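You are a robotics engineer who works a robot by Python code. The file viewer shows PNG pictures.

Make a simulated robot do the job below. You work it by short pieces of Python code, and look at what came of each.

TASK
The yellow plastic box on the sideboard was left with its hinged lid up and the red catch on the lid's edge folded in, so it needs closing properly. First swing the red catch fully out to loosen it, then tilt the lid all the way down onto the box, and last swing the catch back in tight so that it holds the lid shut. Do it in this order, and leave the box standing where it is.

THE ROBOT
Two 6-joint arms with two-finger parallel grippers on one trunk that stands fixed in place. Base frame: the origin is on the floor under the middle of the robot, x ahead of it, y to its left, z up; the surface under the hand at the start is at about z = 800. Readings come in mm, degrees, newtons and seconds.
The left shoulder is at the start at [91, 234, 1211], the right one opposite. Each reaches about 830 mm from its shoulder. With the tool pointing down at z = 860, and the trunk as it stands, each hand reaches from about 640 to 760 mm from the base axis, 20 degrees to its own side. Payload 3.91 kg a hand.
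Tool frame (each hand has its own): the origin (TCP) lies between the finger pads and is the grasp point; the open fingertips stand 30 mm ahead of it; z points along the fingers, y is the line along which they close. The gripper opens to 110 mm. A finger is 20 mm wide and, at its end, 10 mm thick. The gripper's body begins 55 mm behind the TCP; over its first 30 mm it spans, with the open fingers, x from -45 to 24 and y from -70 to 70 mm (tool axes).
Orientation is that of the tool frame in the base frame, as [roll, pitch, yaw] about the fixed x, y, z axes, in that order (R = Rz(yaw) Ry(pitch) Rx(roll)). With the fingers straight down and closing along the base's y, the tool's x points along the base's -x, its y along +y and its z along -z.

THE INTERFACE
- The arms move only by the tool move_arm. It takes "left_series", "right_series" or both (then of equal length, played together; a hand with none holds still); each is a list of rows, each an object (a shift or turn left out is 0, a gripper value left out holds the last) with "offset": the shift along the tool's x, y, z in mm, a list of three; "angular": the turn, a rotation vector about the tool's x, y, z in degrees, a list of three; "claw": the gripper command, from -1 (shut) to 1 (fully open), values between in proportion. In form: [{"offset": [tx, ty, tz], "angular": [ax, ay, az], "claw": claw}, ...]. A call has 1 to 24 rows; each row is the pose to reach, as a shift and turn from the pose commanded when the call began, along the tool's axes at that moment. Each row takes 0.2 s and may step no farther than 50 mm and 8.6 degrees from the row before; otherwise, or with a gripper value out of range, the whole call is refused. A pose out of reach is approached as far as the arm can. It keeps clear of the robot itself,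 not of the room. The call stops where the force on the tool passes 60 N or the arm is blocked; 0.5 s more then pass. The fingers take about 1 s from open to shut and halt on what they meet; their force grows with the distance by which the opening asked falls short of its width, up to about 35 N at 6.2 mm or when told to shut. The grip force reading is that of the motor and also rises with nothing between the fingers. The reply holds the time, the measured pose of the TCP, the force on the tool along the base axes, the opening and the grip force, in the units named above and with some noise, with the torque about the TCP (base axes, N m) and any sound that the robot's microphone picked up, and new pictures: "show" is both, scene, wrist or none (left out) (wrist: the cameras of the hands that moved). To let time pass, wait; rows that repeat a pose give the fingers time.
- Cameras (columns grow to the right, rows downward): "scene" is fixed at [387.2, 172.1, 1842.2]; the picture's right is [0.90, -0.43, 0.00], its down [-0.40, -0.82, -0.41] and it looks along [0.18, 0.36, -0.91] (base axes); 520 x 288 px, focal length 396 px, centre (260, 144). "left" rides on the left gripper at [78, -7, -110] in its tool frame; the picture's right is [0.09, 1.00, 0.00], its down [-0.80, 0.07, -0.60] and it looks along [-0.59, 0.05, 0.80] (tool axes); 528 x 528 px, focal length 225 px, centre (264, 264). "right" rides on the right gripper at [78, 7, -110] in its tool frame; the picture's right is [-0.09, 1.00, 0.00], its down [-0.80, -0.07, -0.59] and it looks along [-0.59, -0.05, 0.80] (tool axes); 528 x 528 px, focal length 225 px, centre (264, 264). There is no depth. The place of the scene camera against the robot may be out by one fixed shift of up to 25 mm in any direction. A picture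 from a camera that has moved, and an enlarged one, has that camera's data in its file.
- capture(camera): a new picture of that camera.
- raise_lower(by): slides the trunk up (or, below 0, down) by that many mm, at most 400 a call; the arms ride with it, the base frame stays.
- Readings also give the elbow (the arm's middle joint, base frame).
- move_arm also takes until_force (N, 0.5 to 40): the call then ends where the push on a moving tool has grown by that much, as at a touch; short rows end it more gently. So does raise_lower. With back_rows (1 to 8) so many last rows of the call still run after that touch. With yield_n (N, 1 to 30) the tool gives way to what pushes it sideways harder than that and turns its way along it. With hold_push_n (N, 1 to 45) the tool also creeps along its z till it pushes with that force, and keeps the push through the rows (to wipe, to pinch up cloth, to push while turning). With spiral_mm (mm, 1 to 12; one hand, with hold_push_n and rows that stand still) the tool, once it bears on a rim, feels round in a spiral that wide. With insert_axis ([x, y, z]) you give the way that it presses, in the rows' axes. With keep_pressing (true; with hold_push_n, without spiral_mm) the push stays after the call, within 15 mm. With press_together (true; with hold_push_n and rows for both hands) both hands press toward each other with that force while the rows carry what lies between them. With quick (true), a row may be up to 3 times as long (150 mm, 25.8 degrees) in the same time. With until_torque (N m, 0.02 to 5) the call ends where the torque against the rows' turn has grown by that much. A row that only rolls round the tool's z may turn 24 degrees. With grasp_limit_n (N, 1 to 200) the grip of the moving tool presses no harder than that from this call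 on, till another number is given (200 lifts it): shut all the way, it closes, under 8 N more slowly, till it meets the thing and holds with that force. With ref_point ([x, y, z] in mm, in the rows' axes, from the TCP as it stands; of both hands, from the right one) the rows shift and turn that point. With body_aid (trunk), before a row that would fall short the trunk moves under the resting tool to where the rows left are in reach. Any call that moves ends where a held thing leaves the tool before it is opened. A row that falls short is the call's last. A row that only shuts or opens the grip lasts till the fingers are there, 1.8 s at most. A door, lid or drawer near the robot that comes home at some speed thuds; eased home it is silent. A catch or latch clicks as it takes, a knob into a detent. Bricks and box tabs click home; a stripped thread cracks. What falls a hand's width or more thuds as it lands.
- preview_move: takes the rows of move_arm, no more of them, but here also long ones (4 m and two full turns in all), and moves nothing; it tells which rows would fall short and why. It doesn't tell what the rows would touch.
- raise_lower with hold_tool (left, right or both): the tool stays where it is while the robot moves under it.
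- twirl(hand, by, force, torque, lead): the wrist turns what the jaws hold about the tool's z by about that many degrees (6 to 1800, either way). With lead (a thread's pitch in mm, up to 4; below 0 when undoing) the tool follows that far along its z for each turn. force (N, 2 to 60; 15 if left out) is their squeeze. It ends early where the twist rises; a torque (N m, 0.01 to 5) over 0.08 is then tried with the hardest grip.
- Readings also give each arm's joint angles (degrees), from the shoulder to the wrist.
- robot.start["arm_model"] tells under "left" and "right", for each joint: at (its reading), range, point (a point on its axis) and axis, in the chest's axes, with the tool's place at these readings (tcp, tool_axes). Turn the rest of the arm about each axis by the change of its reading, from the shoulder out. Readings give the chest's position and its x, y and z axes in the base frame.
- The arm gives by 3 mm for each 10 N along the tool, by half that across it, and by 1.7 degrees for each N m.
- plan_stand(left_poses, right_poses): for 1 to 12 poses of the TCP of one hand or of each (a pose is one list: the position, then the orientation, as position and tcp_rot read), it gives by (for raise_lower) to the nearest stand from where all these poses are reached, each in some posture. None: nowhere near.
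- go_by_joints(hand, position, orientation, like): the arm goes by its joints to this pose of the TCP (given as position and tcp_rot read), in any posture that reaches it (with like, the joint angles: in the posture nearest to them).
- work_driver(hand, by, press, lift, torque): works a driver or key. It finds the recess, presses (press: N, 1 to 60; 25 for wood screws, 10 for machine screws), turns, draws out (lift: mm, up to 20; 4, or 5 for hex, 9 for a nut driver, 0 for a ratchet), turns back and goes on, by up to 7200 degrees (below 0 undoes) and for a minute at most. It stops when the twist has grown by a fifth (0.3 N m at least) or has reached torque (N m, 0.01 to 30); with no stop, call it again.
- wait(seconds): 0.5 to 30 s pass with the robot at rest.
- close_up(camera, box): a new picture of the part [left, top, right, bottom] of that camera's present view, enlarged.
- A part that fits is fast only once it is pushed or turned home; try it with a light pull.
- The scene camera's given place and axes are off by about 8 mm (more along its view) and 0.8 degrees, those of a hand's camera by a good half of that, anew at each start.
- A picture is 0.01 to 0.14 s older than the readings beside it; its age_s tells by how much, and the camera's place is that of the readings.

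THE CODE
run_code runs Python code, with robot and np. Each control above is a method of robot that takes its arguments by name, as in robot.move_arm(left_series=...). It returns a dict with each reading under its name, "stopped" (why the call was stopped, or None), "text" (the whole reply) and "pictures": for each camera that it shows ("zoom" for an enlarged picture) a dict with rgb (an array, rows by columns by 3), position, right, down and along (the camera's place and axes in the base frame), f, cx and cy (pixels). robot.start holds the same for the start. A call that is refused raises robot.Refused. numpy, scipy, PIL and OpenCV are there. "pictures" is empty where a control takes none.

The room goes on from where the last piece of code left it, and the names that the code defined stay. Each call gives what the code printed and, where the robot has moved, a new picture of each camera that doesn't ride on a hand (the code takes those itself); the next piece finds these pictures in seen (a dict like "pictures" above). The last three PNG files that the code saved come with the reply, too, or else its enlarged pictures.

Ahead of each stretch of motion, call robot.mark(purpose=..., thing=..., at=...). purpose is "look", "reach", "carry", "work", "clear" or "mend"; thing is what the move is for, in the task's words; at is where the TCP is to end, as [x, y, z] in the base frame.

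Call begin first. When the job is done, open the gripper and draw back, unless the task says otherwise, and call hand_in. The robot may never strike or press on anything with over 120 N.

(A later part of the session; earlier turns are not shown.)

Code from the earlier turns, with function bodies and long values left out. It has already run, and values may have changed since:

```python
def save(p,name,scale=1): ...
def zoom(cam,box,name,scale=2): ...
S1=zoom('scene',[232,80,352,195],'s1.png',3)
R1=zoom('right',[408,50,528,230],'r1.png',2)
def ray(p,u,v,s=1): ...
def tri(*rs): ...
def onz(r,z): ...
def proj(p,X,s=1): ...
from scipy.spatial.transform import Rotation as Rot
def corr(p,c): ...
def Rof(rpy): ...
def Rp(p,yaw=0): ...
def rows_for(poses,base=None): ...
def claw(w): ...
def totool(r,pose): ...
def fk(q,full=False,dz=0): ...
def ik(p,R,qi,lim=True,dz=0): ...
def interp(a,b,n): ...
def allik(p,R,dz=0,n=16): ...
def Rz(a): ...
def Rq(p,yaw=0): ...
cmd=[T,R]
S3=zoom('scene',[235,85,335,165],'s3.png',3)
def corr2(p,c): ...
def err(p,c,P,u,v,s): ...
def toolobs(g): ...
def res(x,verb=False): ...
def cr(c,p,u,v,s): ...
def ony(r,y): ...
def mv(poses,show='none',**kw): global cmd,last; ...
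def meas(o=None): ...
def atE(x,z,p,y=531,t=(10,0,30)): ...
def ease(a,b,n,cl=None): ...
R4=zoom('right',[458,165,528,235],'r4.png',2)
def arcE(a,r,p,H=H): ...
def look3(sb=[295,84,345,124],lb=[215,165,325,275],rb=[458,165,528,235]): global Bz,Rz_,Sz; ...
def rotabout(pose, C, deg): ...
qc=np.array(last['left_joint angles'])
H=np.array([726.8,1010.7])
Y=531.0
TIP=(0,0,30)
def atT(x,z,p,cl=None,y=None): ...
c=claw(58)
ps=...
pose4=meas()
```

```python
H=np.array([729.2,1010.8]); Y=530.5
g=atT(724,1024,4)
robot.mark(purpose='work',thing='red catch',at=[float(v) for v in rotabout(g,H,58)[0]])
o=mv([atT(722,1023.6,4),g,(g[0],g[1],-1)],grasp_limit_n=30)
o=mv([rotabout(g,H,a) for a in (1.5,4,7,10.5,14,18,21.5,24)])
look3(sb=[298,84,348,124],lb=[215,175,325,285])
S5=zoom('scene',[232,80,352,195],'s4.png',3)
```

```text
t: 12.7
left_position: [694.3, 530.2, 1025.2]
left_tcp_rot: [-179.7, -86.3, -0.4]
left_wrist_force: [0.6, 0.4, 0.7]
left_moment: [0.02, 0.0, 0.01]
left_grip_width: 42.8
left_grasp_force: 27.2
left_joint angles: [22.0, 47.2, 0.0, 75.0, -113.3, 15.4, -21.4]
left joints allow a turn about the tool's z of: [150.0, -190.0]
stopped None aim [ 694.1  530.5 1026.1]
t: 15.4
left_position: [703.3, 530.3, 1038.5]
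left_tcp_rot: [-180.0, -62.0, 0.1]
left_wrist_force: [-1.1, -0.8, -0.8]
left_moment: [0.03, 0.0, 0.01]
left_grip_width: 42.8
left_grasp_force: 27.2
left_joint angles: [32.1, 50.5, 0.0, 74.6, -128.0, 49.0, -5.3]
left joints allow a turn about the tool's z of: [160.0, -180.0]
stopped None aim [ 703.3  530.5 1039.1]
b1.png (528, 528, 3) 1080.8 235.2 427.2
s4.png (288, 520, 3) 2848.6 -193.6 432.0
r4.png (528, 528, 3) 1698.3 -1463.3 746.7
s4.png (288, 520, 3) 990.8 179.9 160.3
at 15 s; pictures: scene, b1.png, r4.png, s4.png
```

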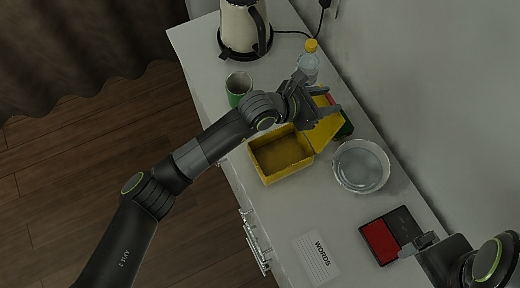

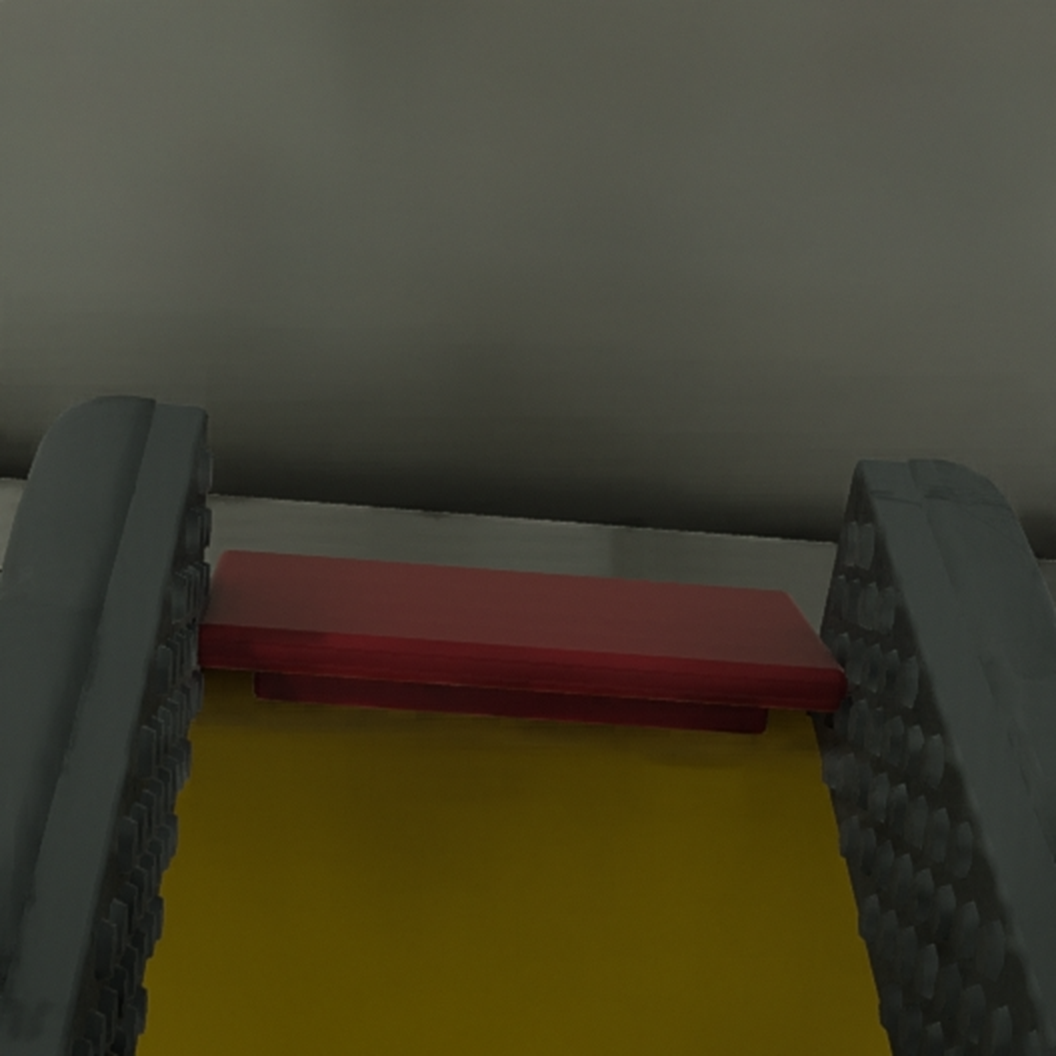

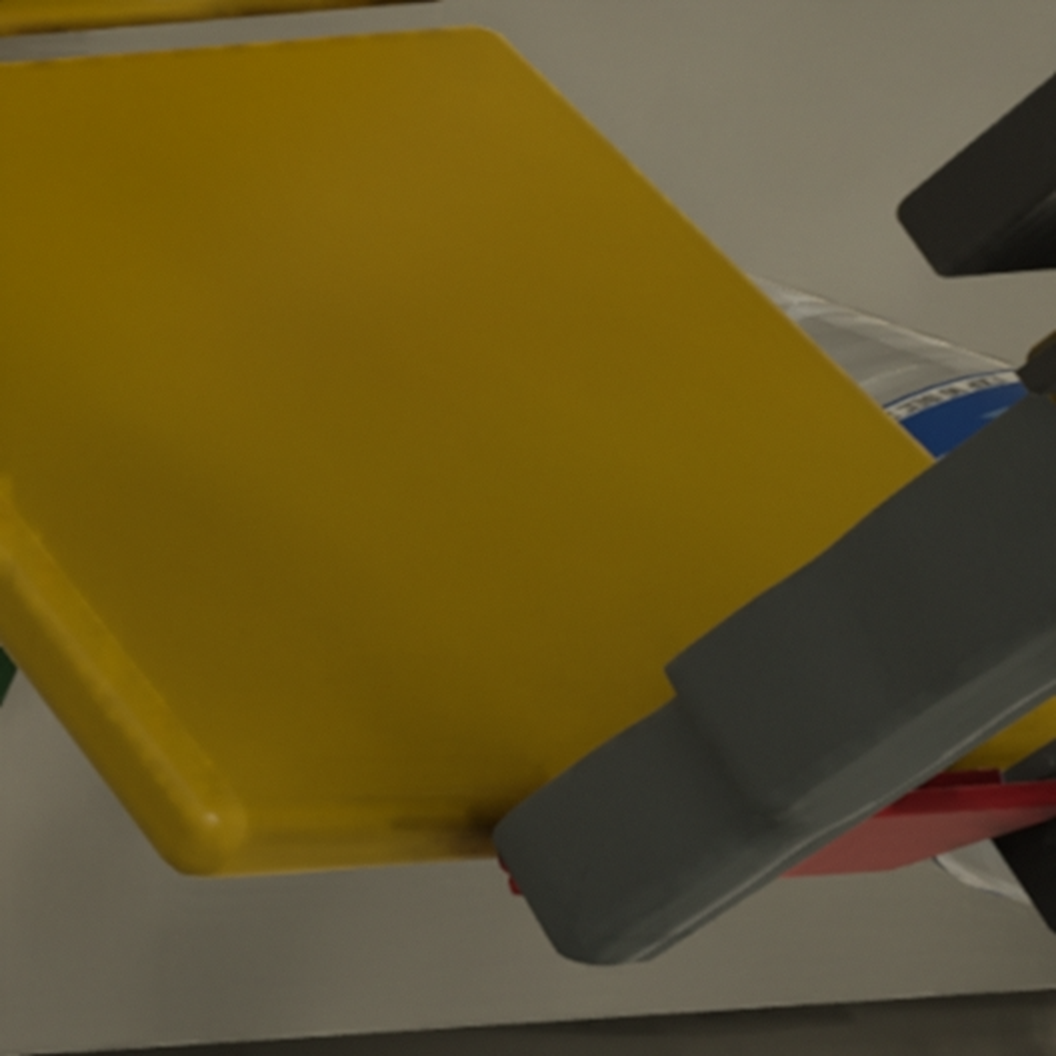

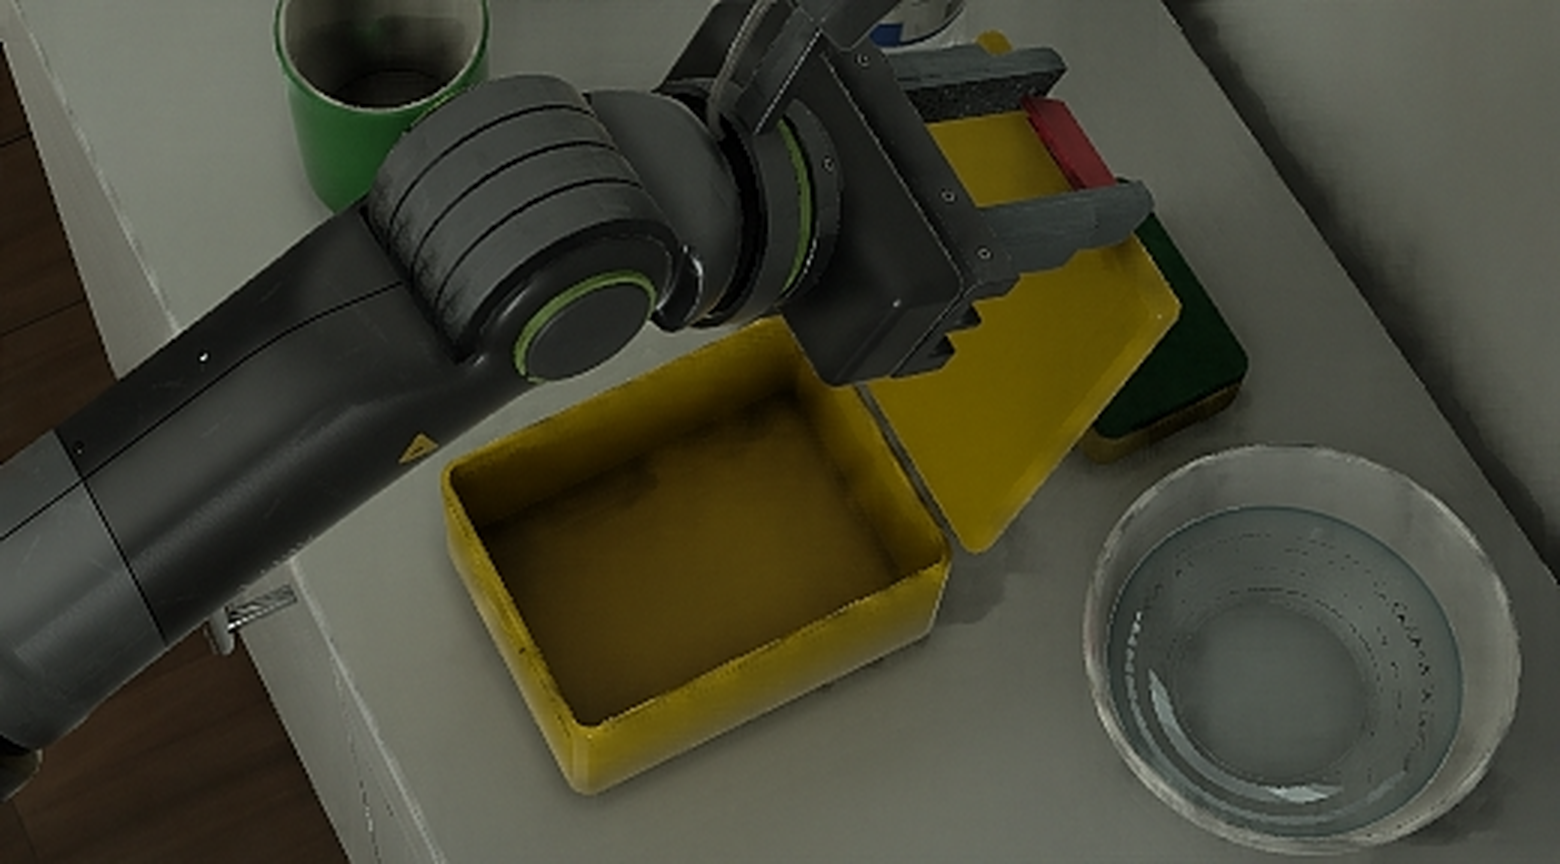

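```python
pose5=meas(); B5,S5z,R5z=Bz,Sz,Rz_
save(Sz,'s4.png',3)
R6=zoom('right',[408,50,528,230],'r1.png',2)
```

```text
r1.png (528, 528, 3) 660.5 -246.4 627.7
at 15 s; pictures: s4.png, r1.png
```

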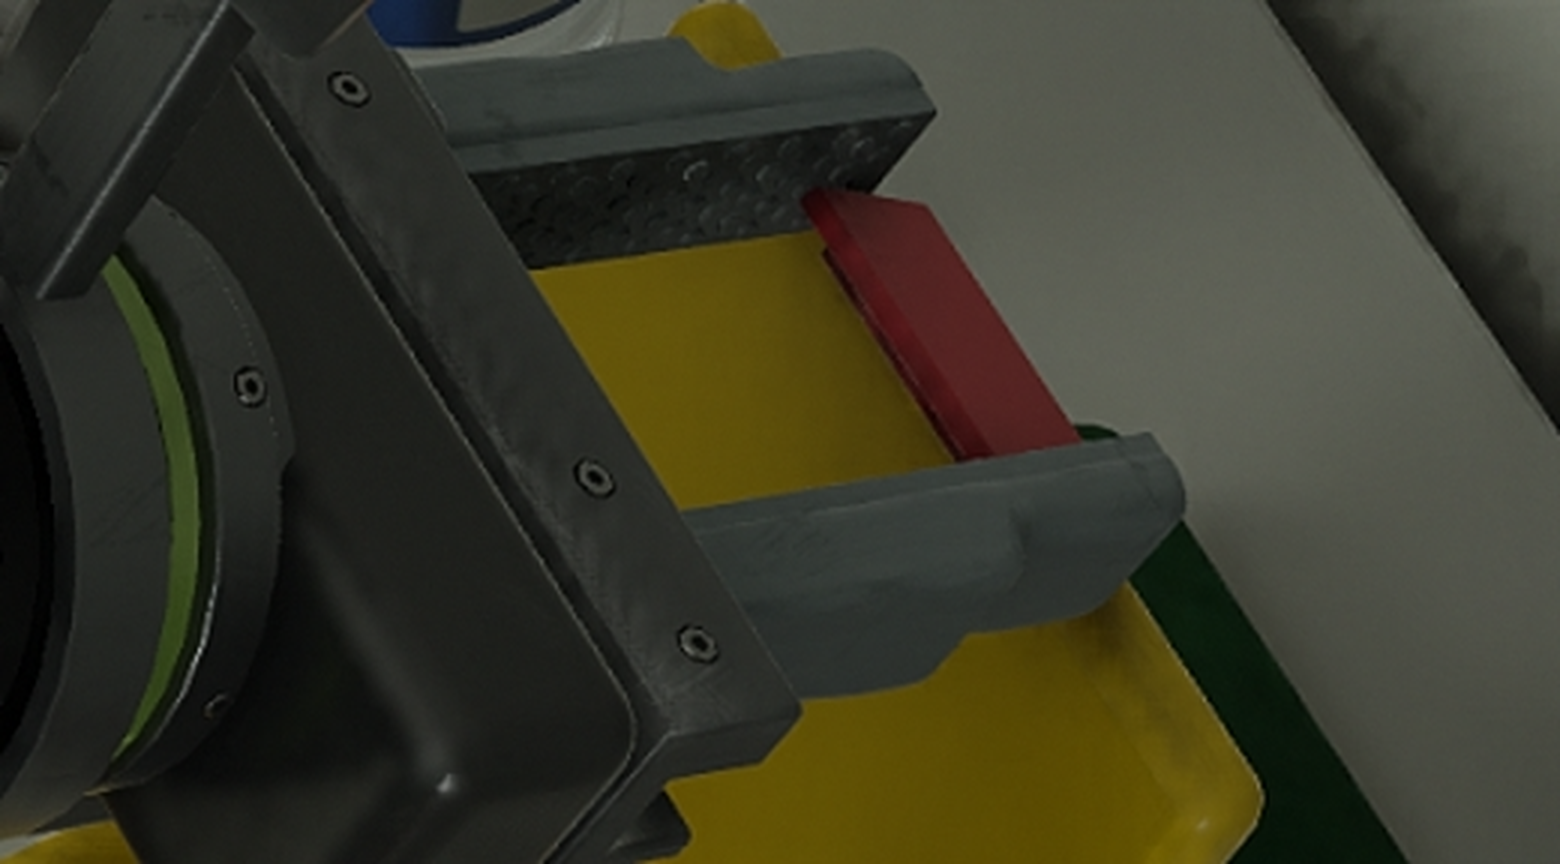

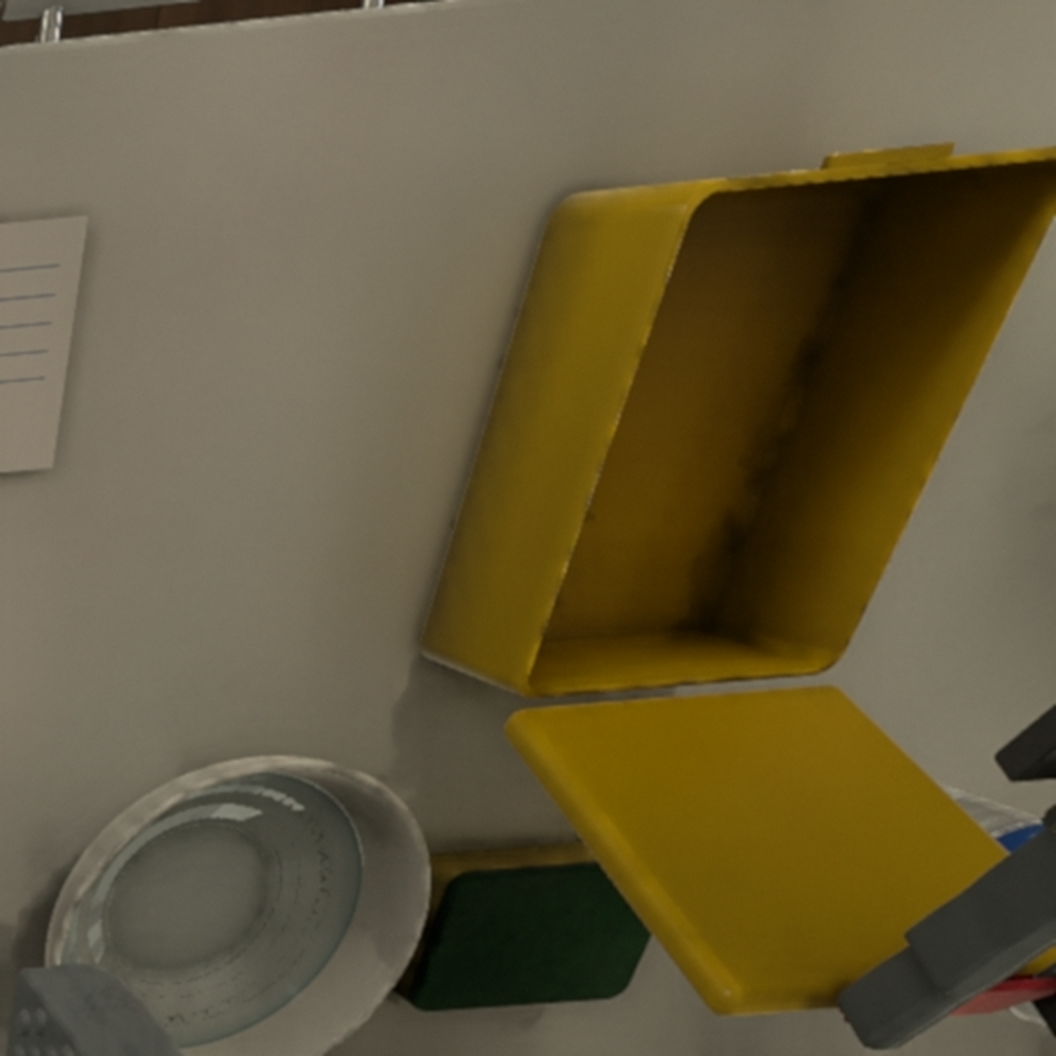

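```python
crl=tri(cr('L',B5,223,549,2),cr('S',S5z,926,204,3),cr('R',R5z,898,868,2)); cfl=tri(cr('L',B5,192,626,2),cr('S',S5z,824,186,3))
print(crl,cfl); d=cfl[0]-crl[0]; print(np.degrees(np.arctan2(d[2],d[0])),np.linalg.norm(d))
for n,x in (('root',crl[0]),('free',cfl[0])): print(n,'tool',(pose5[1].T@(x-pose5[0])).round(1))
fl=tri(cr('L',B5,206,406,2),cr('S',S5z,938,110,3)); fr=tri(cr('L',B5,860,459,2),cr('S',S5z,1151,432,3),cr('R',R5z,647,960,2))
for n,x in (('fl',fl),('fr',fr)): print(n,x,'tool',(pose5[1].T@(x[0]-pose5[0])).round(1))
print('lid glint now',tri(cr('S',S5z,1202,827,3),cr('R',R5z,211,819,2)))
print('lid glint start',tri(cr('S',S3,1337,432,3),cr('R',R4,270,693,2)))
print('rfr',tri(cr('S',S5,581,737,3),cr('R',R6,694,180,2)),'start',tri(cr('S',S1,533,757,3),cr('R',R1,718,116,2)))
print('rbr',tri(cr('S',S5,956,560,3),cr('R',R6,520,697,2)),'start',tri(cr('S',S1,912,580,3),cr('R',R1,535,650,2)))
```

```text
(array([ 736.7,  554.4, 1012.3]), [1.9, 1.9, 0.6]) (array([ 723.2,  555.6, 1022.5]), [2.0, 2.0])
142.9269266826895 16.962605931872645
root tool [ -7.4 -24.   41.8]
free tool [ -4.8 -25.3  25.1]
fl (array([ 737.8,  556. , 1028.1]), [1.6, 1.6]) tool [  7.  -25.6  35.4]
fr (array([ 735.2,  508.7, 1032.9]), [2.0, 2.0, 0.5]) tool [10.  21.7 30.8]
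lid glint now (array([ 727. ,  473.8, 1008.5]), [0.9, 0.9])
lid glint start (array([ 711. ,  474.1, 1007.7]), [0.9, 0.9])
rfr (array([521.3, 469.8, 870.9]), [1.7, 1.7]) start (array([505.7, 474. , 861.8]), [0.3, 0.3])
rbr (array([671.1, 471.6, 870.6]), [0.9, 0.9]) start (array([656.4, 474. , 863.7]), [0.1, 0.1])
at 15 s; pictures: none, as the robot has not moved
```

```python
Ht=np.array([-11.5,0,36.5]); Hw=cmd[0]+cmd[1]@Ht; H=Hw[[0,2]]; print(H)
g=(cmd[0].copy(),cmd[1].copy())
ps=[rotabout(g,H,a) for a in (2,5,9,13,17,21,25,28.5,31.5,33.5,35)]
print(robot.preview_move(left_series=rows_for(ps))['text'])
o=mv(ps,until_torque=0.1)
def look4(lb=[215,175,325,285]):
    global Bz,Sz,Rz_,Sw,Rw
    Sz=robot.close_up(camera='scene',box=[298,84,348,124])['pictures']['zoom']
    Rz_=robot.close_up(camera='right',box=[458,165,528,235])['pictures']['zoom']
    Bz=zoom('left',lb,'b1.png',2); Sw=zoom('scene',[232,80,352,195],'s4.png',3); Rw=zoom('right',[408,60,528,240],'r4.png',2)
look4()
```

```text
[ 730.15872369 1011.76836811]
every row is in reach
t: 18.0
left_position: [723.4, 530.1, 1049.8]
left_tcp_rot: [179.8, -26.8, 0.0]
left_wrist_force: [0.7, 1.0, -0.2]
left_moment: [0.11, 0.05, -0.03]
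left_grip_width: 42.8
left_grasp_force: 27.1
left_joint angles: [61.4, 44.1, 0.0, 41.8, -143.3, 85.2, -17.0]
left joints allow a turn about the tool's z of: [150.0, -190.0]
stopped None aim [ 723.8  530.5 1049.5]
b1.png (528, 528, 3) 1080.8 235.2 427.2
s4.png (288, 520, 3) 990.8 179.9 160.3
r4.png (528, 528, 3) 660.5 -246.4 598.4
at 18 s; pictures: scene, b1.png, s4.png, r4.png
```

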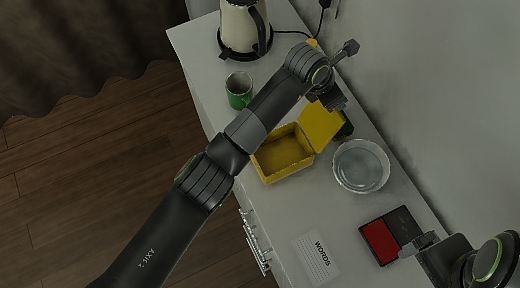

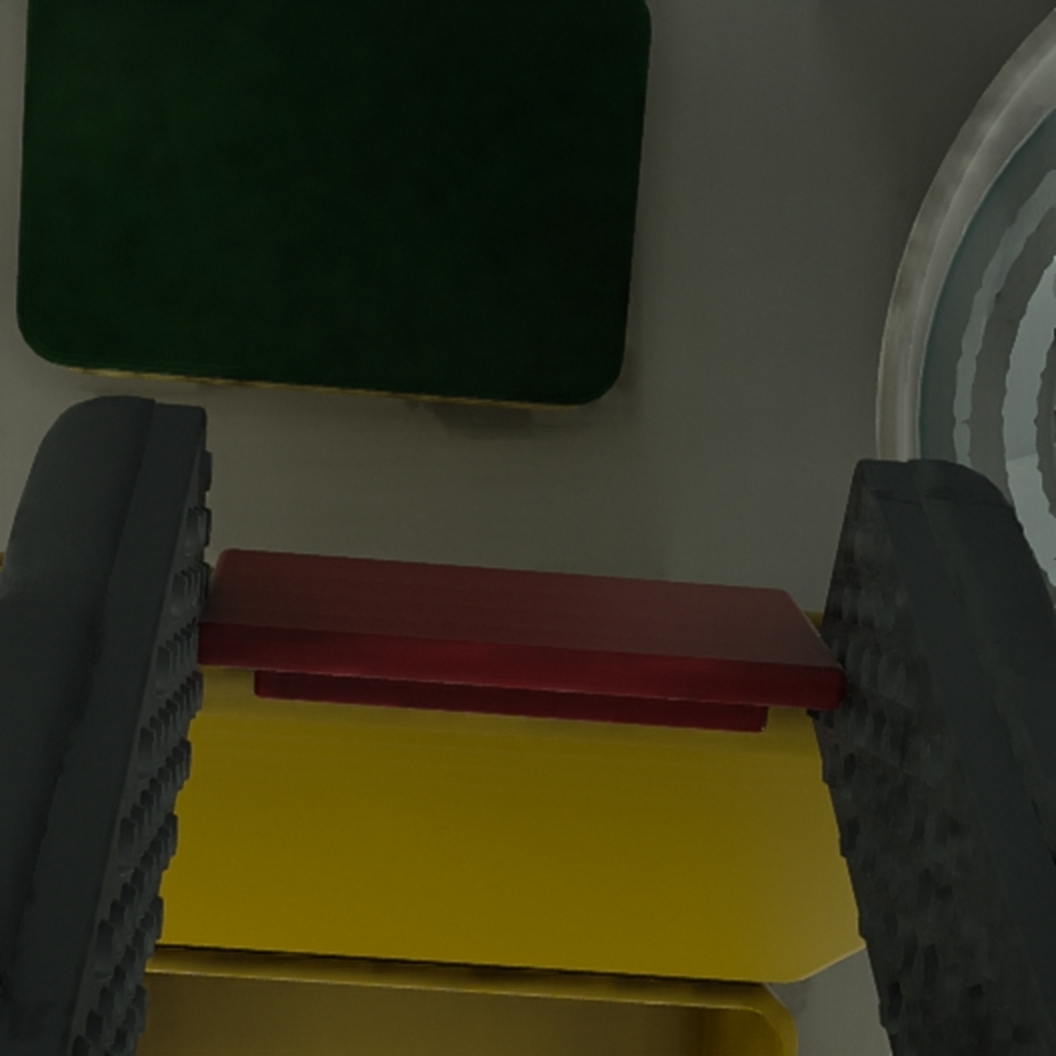

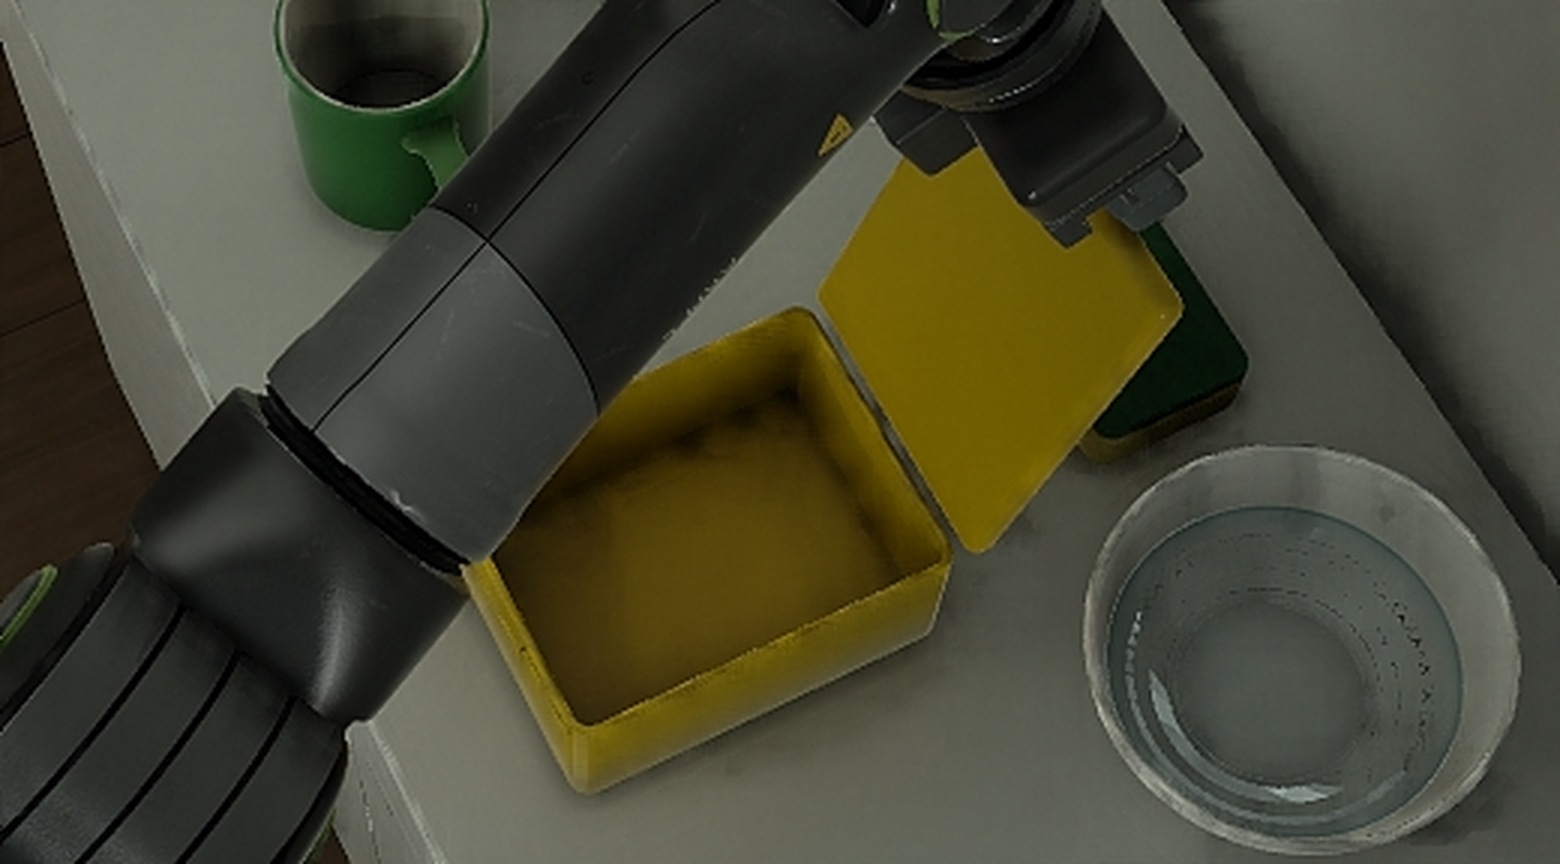

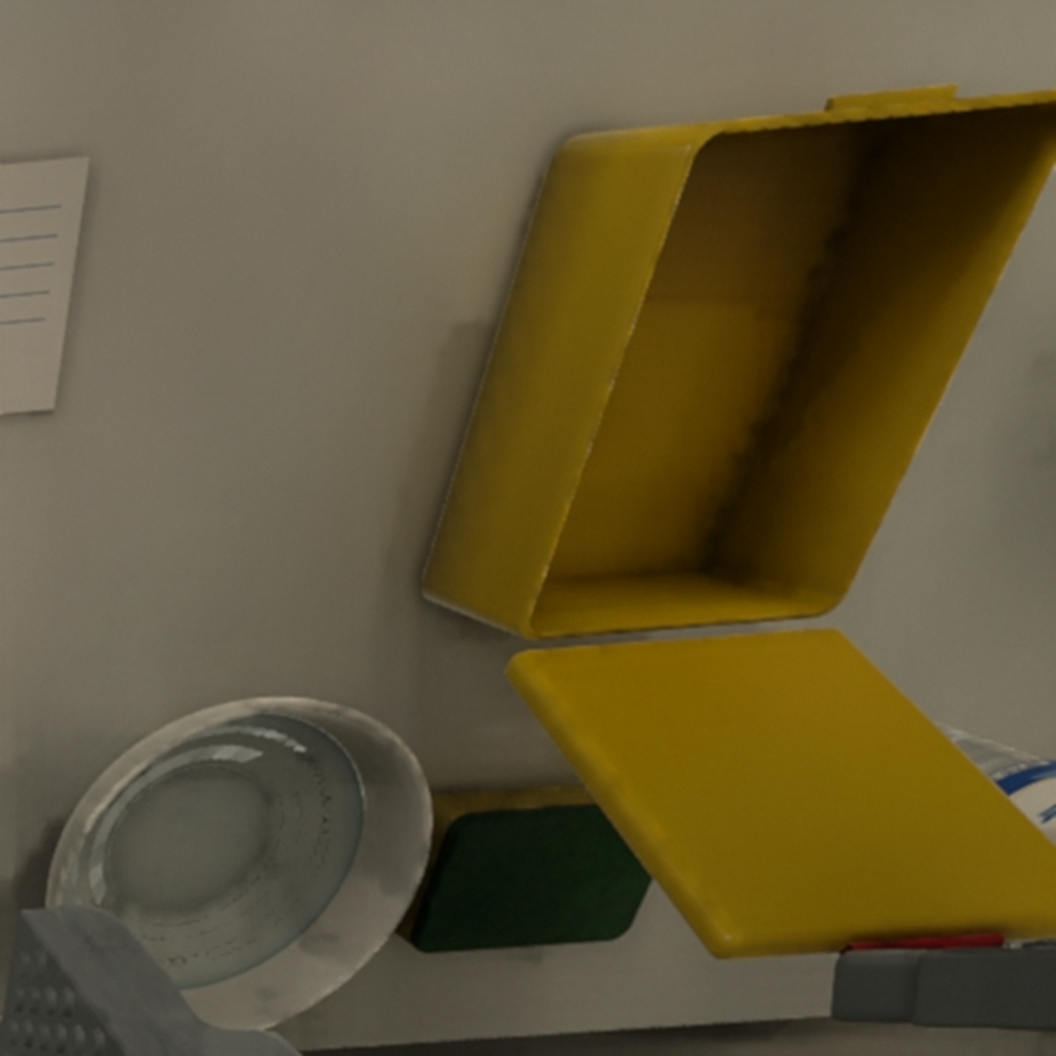

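```python
H=np.array([730.3,1011.8])
def atH(H,p,ht,cl=None,y=None):
    a=atE(H[0],H[1],p,Y if y is None else y,(ht[0],0,ht[1])); return (a[0],a[1],cl)
c=claw(54)
ps=[(cmd[0],cmd[1],c)]+[atH(H,p,ht,c) for p,ht in [(60,(-12.3,36.5)),(54,(-13.5,36)),(47,(-14.5,34.5)),(40,(-15,32.5)),(33,(-15,30)),(26,(-15,27.5)),(20,(-14.7,25)),(15,(-14.2,23.3)),(12,(-13.8,22.4)),(10,(-13.5,22))]]
robot.mark(purpose='reach',thing='red catch',at=[float(v) for v in ps[-1][0]])
o=mv(ps)
look4(); save(Rz_,'r4.png',2)
```

```text
t: 21.6
left_position: [711.1, 530.7, 1028.8]
left_tcp_rot: [179.9, -79.8, 0.2]
left_wrist_force: [0.4, 0.1, 0.5]
left_moment: [0.04, -0.02, 0.01]
left_grip_width: 53.9
left_grasp_force: 0.0
left_joint angles: [26.6, 47.2, 0.0, 72.6, -120.9, 24.4, -14.9]
left joints allow a turn about the tool's z of: [150.0, -190.0]
stopped None aim [ 711.   530.5 1028.9]
b1.png (528, 528, 3) 1080.8 235.2 427.2
s4.png (288, 520, 3) 990.8 179.9 160.3
r4.png (528, 528, 3) 660.5 -246.4 598.4
at 22 s; pictures: scene, b1.png, s4.png, r4.png
```

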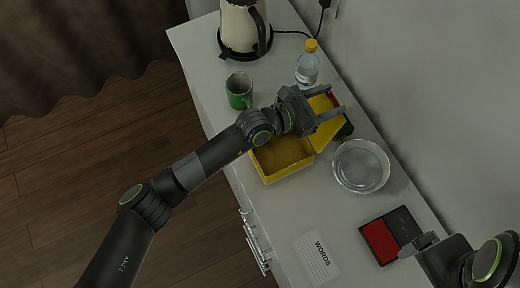

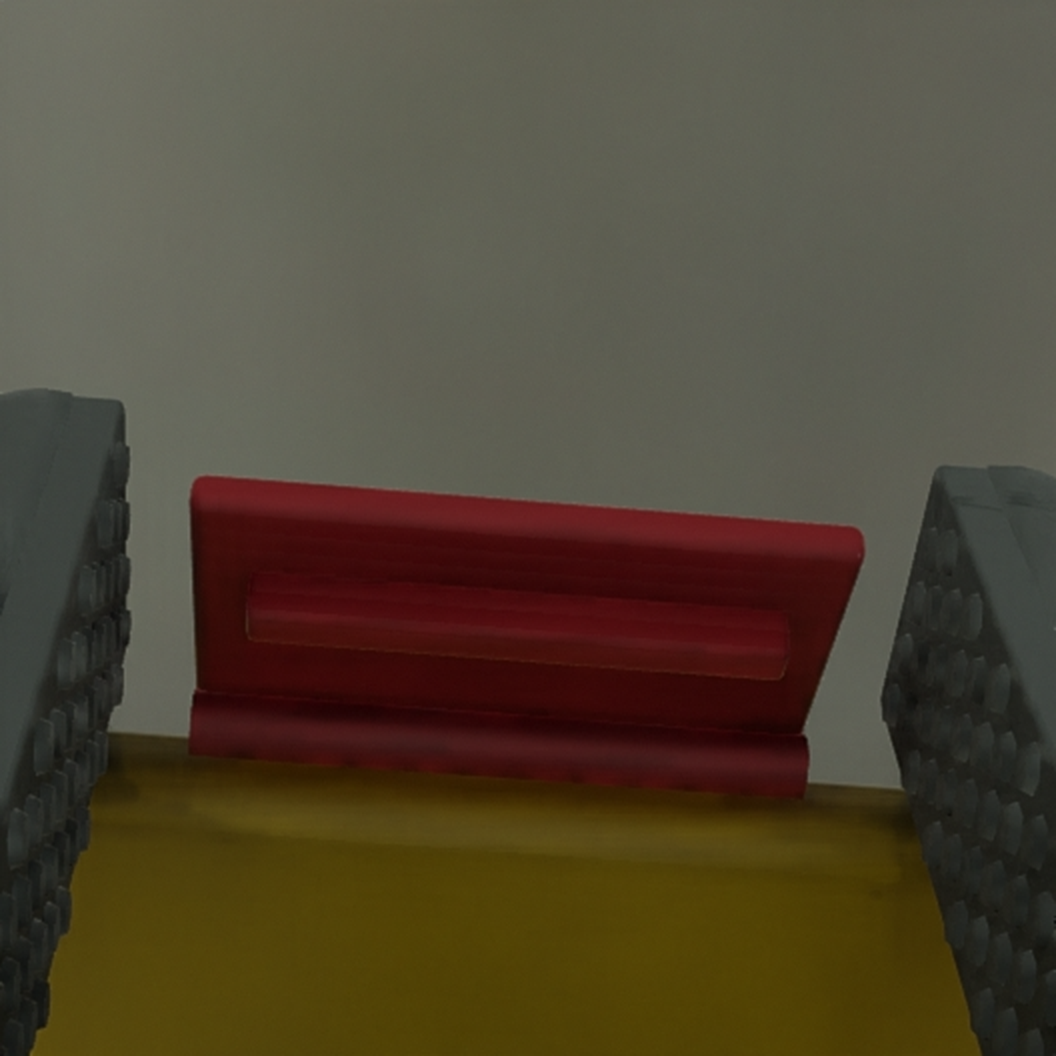

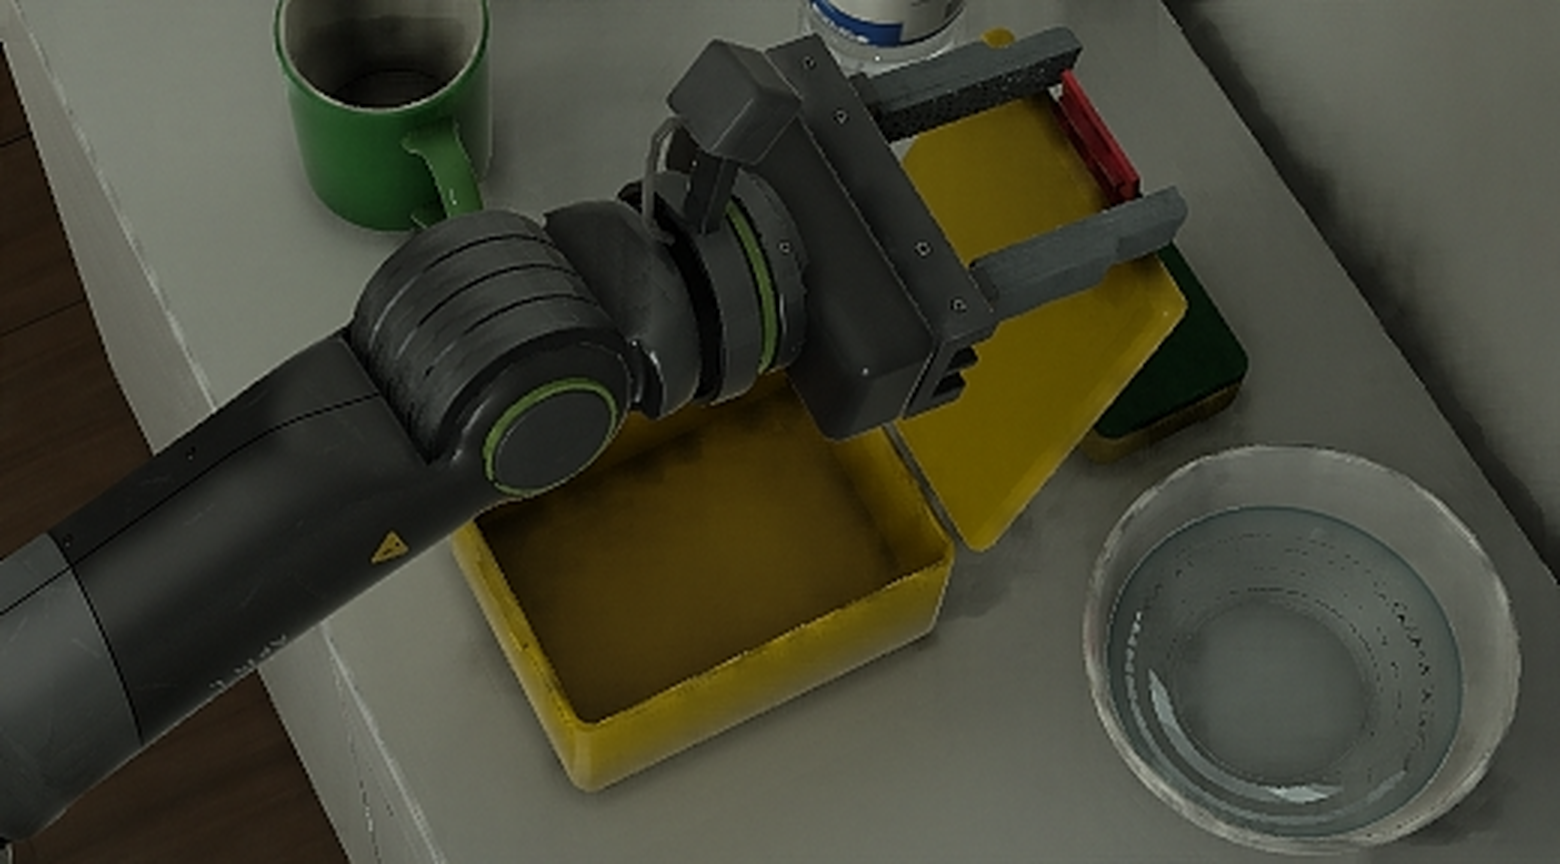

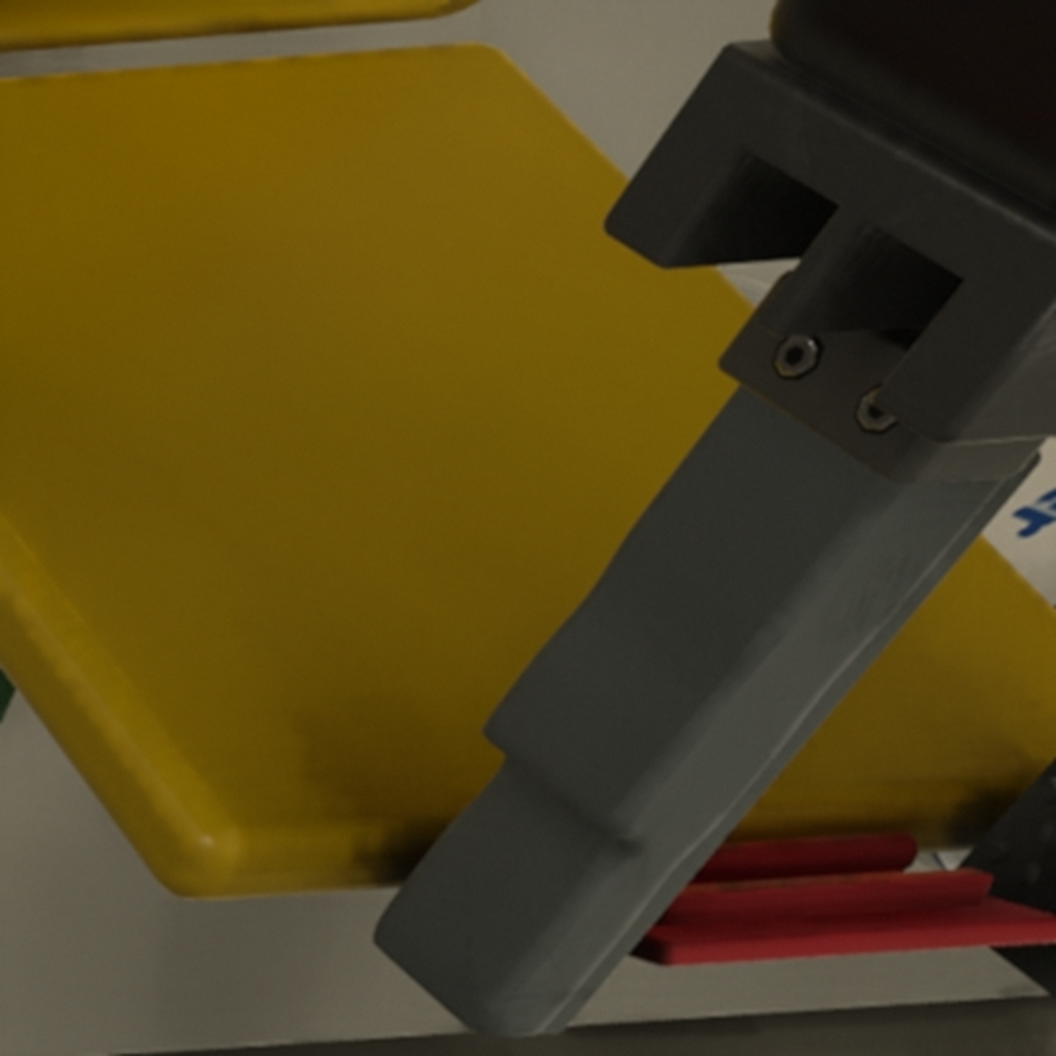

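```python
Hw=cmd[0]+cmd[1]@np.array([-13,0,22.5]); H=Hw[[0,2]]; print(H)
g=(cmd[0].copy(),cmd[1].copy())
robot.mark(purpose='work',thing='red catch',at=[float(v) for v in rotabout(g,H,50)[0]])
o=mv([(g[0],g[1],-1)],grasp_limit_n=5)
Bg=robot.close_up(camera='left',box=[215,175,325,285])['pictures']['zoom']
o=mv([rotabout(g,H,a) for a in (1.5,4,7.5,11.5,15.5,19.5,23.5,27,30,32.5,34)],until_torque=0.12)
look4(); save(Bg,'r4.png',2)
```

```text
[ 730.87922797 1012.20557979]
t: 23.0
left_position: [711.1, 530.9, 1029.8]
left_tcp_rot: [179.4, -79.9, 0.7]
left_wrist_force: [-0.4, 0.2, 0.5]
left_mean force: [-0.3, 0.06, -0.12]
left_moment: [-0.07, 0.0, 0.0]
left_grip_width: 43.7
left_grasp_force: 5.6
left_joint angles: [26.7, 47.3, 0.0, 72.5, -120.4, 24.5, -15.2]
left joints allow a turn about the tool's z of: [150.0, -190.0]
stopped None aim [ 711.   530.5 1028.9]
t: 26.0
left_position: [722.9, 529.5, 1039.2]
left_tcp_rot: [-179.9, -46.1, -0.2]
left_wrist_force: [0.4, 0.9, 1.7]
left_moment: [-0.09, -0.09, 0.02]
left_grip_width: 43.7
left_grasp_force: 6.0
left_joint angles: [45.1, 47.1, 0.0, 61.7, -132.9, 67.5, -10.6]
left joints allow a turn about the tool's z of: [160.0, -180.0]
stopped None aim [ 723.7  530.5 1037.2]
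b1.png (528, 528, 3) 1080.8 235.2 427.2
s4.png (288, 520, 3) 990.8 179.9 160.3
r4.png (528, 528, 3) 660.5 -246.4 598.4
at 26 s; pictures: scene, b1.png, s4.png, r4.png
```

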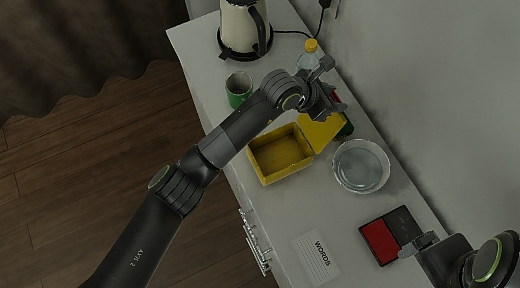

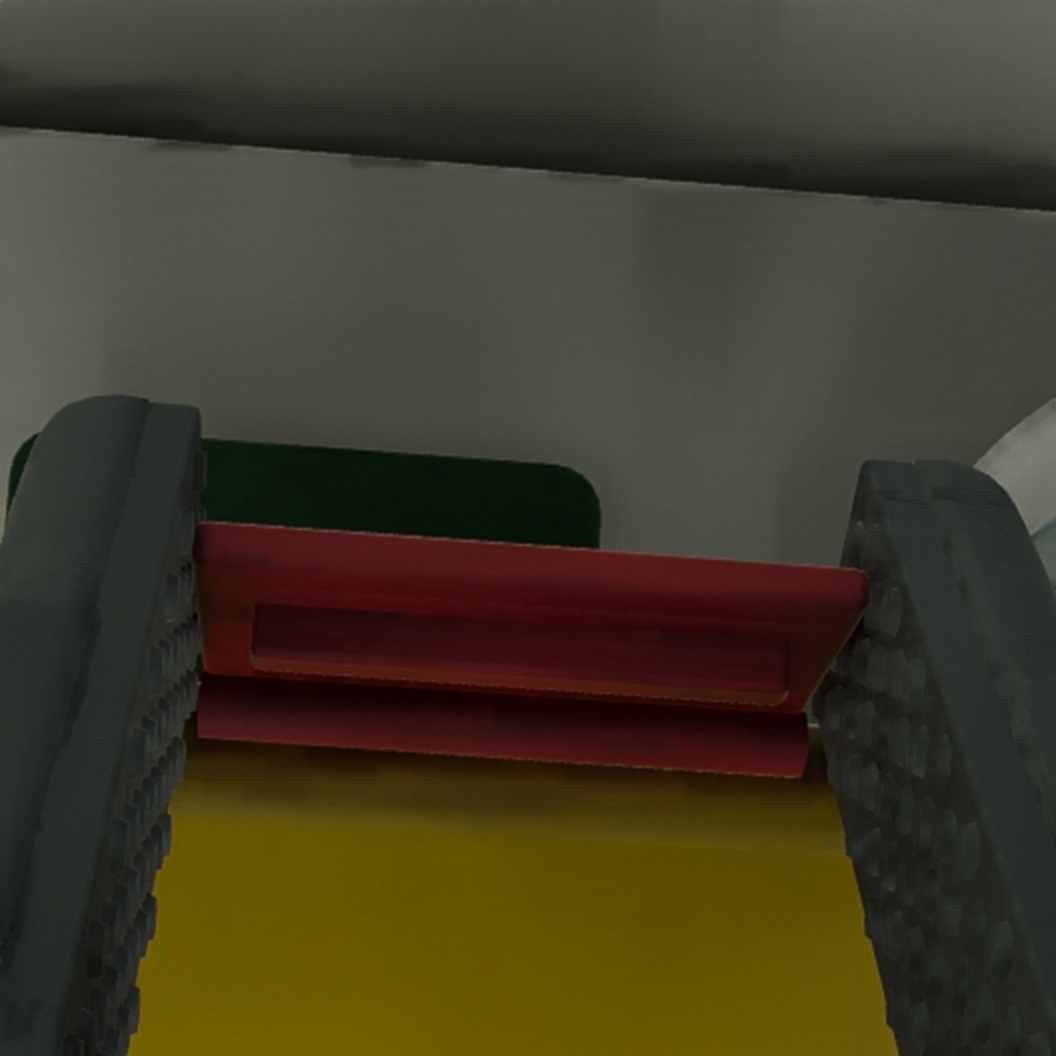

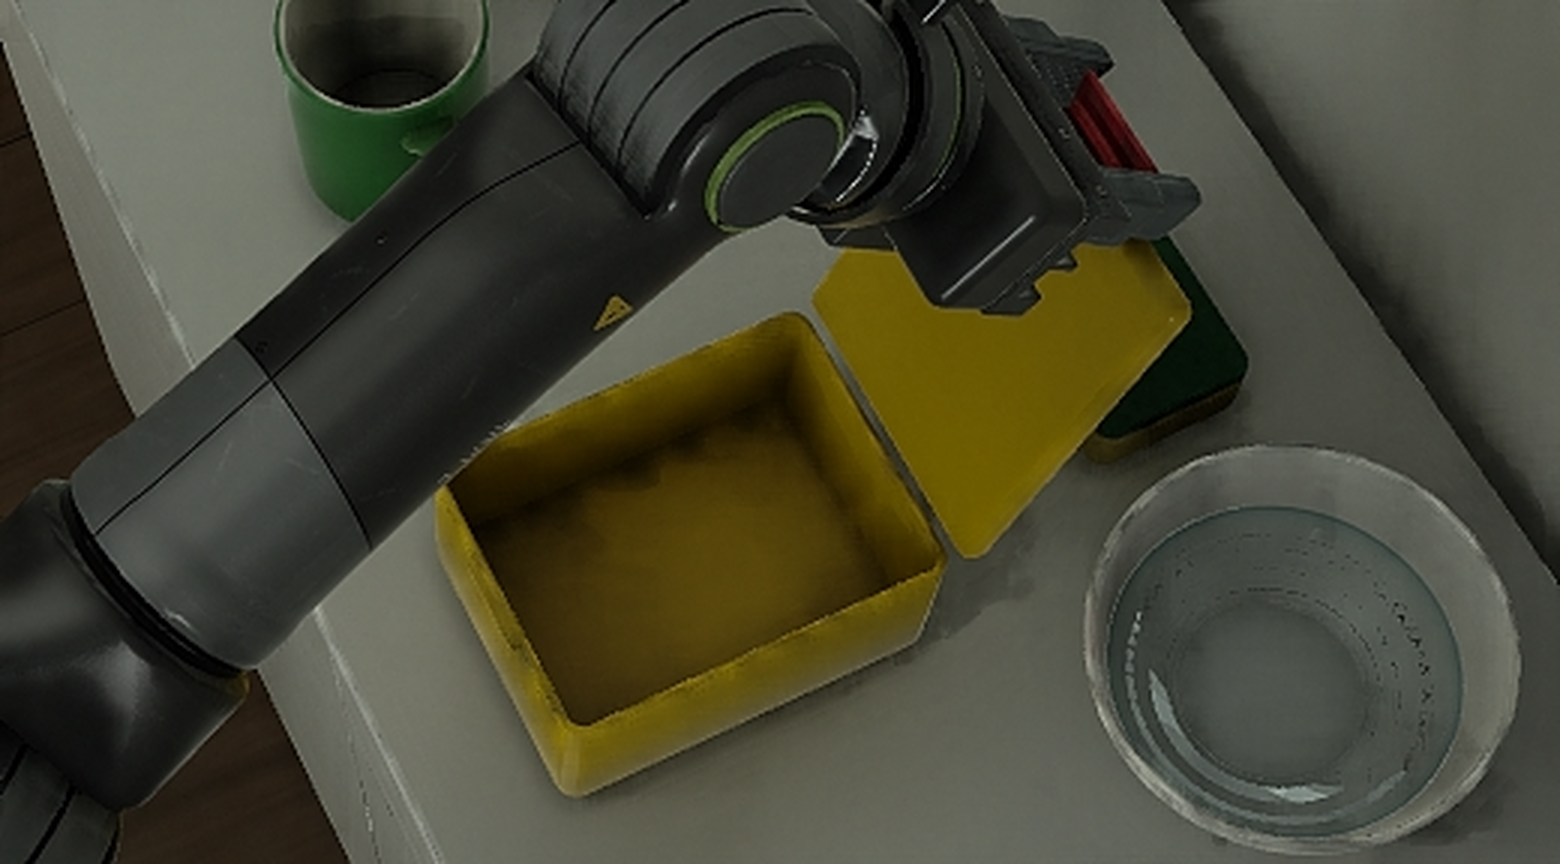

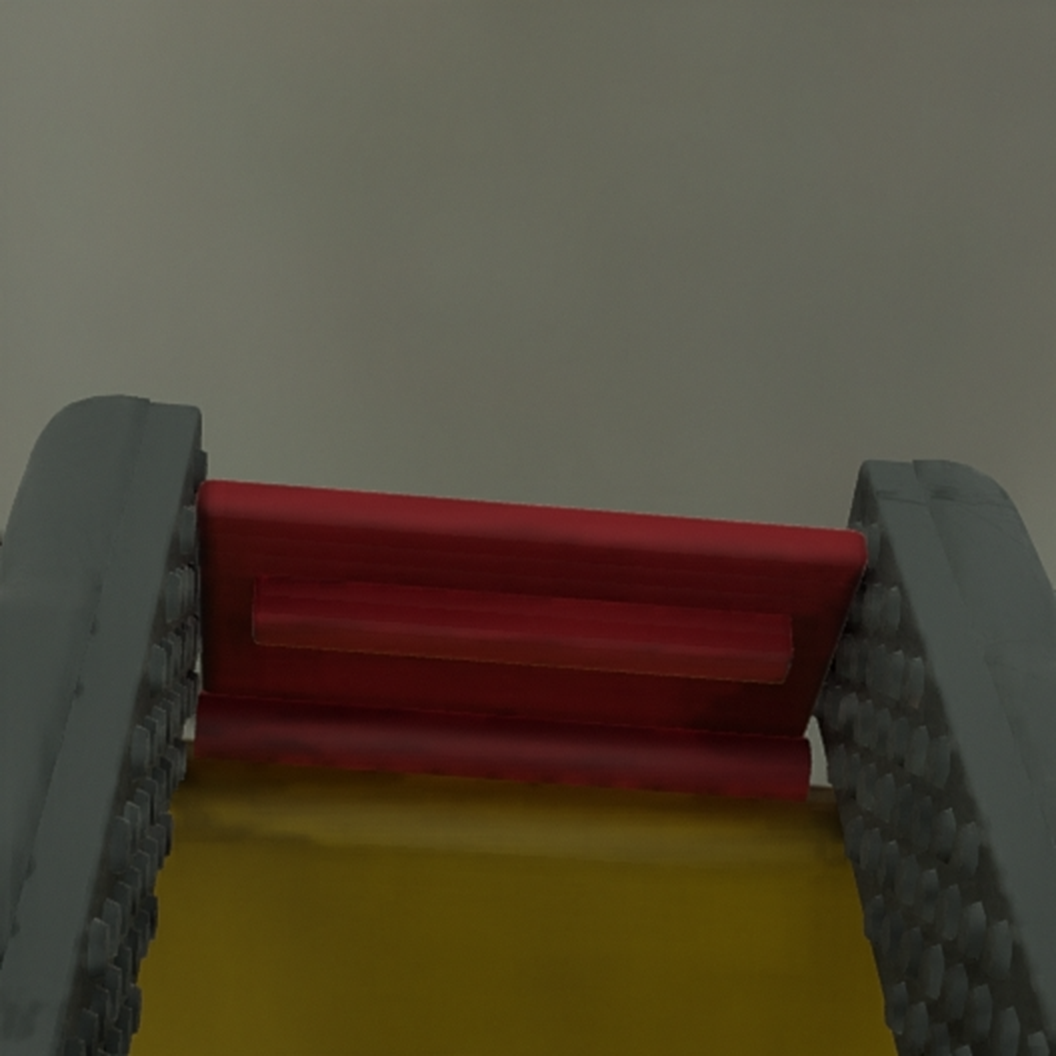

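```python
B6,S6,R6z=Bz,Sz,Rz_
g=(cmd[0].copy(),cmd[1].copy())
G=(g[0]+g[1]@np.array([-3,0,21.5]))[[0,2]]; print(G)
ps=[]
for a in (2,5,8.5,12,14.5,16):
    q=rotabout(g,G,a); ps.append((q[0]+np.array([-3,0,0.8])*min(1,a/8),q[1]))
print(robot.preview_move(left_series=rows_for(ps))['text'])
o=mv(ps,until_torque=0.12)
look4(); save(Rz_,'r4.png',2)
```

```text
[ 737.10647187 1020.09363616]
every row is in reach
t: 28.1
left_position: [726.7, 531.5, 1042.1]
left_tcp_rot: [180.0, -30.3, 0.0]
left_wrist_force: [0.9, 0.0, 2.1]
left_moment: [0.04, 0.0, -0.01]
left_grip_width: 43.7
left_grasp_force: 5.4
left_joint angles: [58.1, 44.3, 0.0, 45.4, -141.1, 81.8, -16.0]
left joints allow a turn about the tool's z of: [150.0, -190.0]
stopped None aim [ 726.   530.5 1041. ]
b1.png (528, 528, 3) 1080.8 235.2 427.2
s4.png (288, 520, 3) 990.8 179.9 160.3
r4.png (528, 528, 3) 660.5 -246.4 598.4
at 28 s; pictures: scene, b1.png, s4.png, r4.png
```

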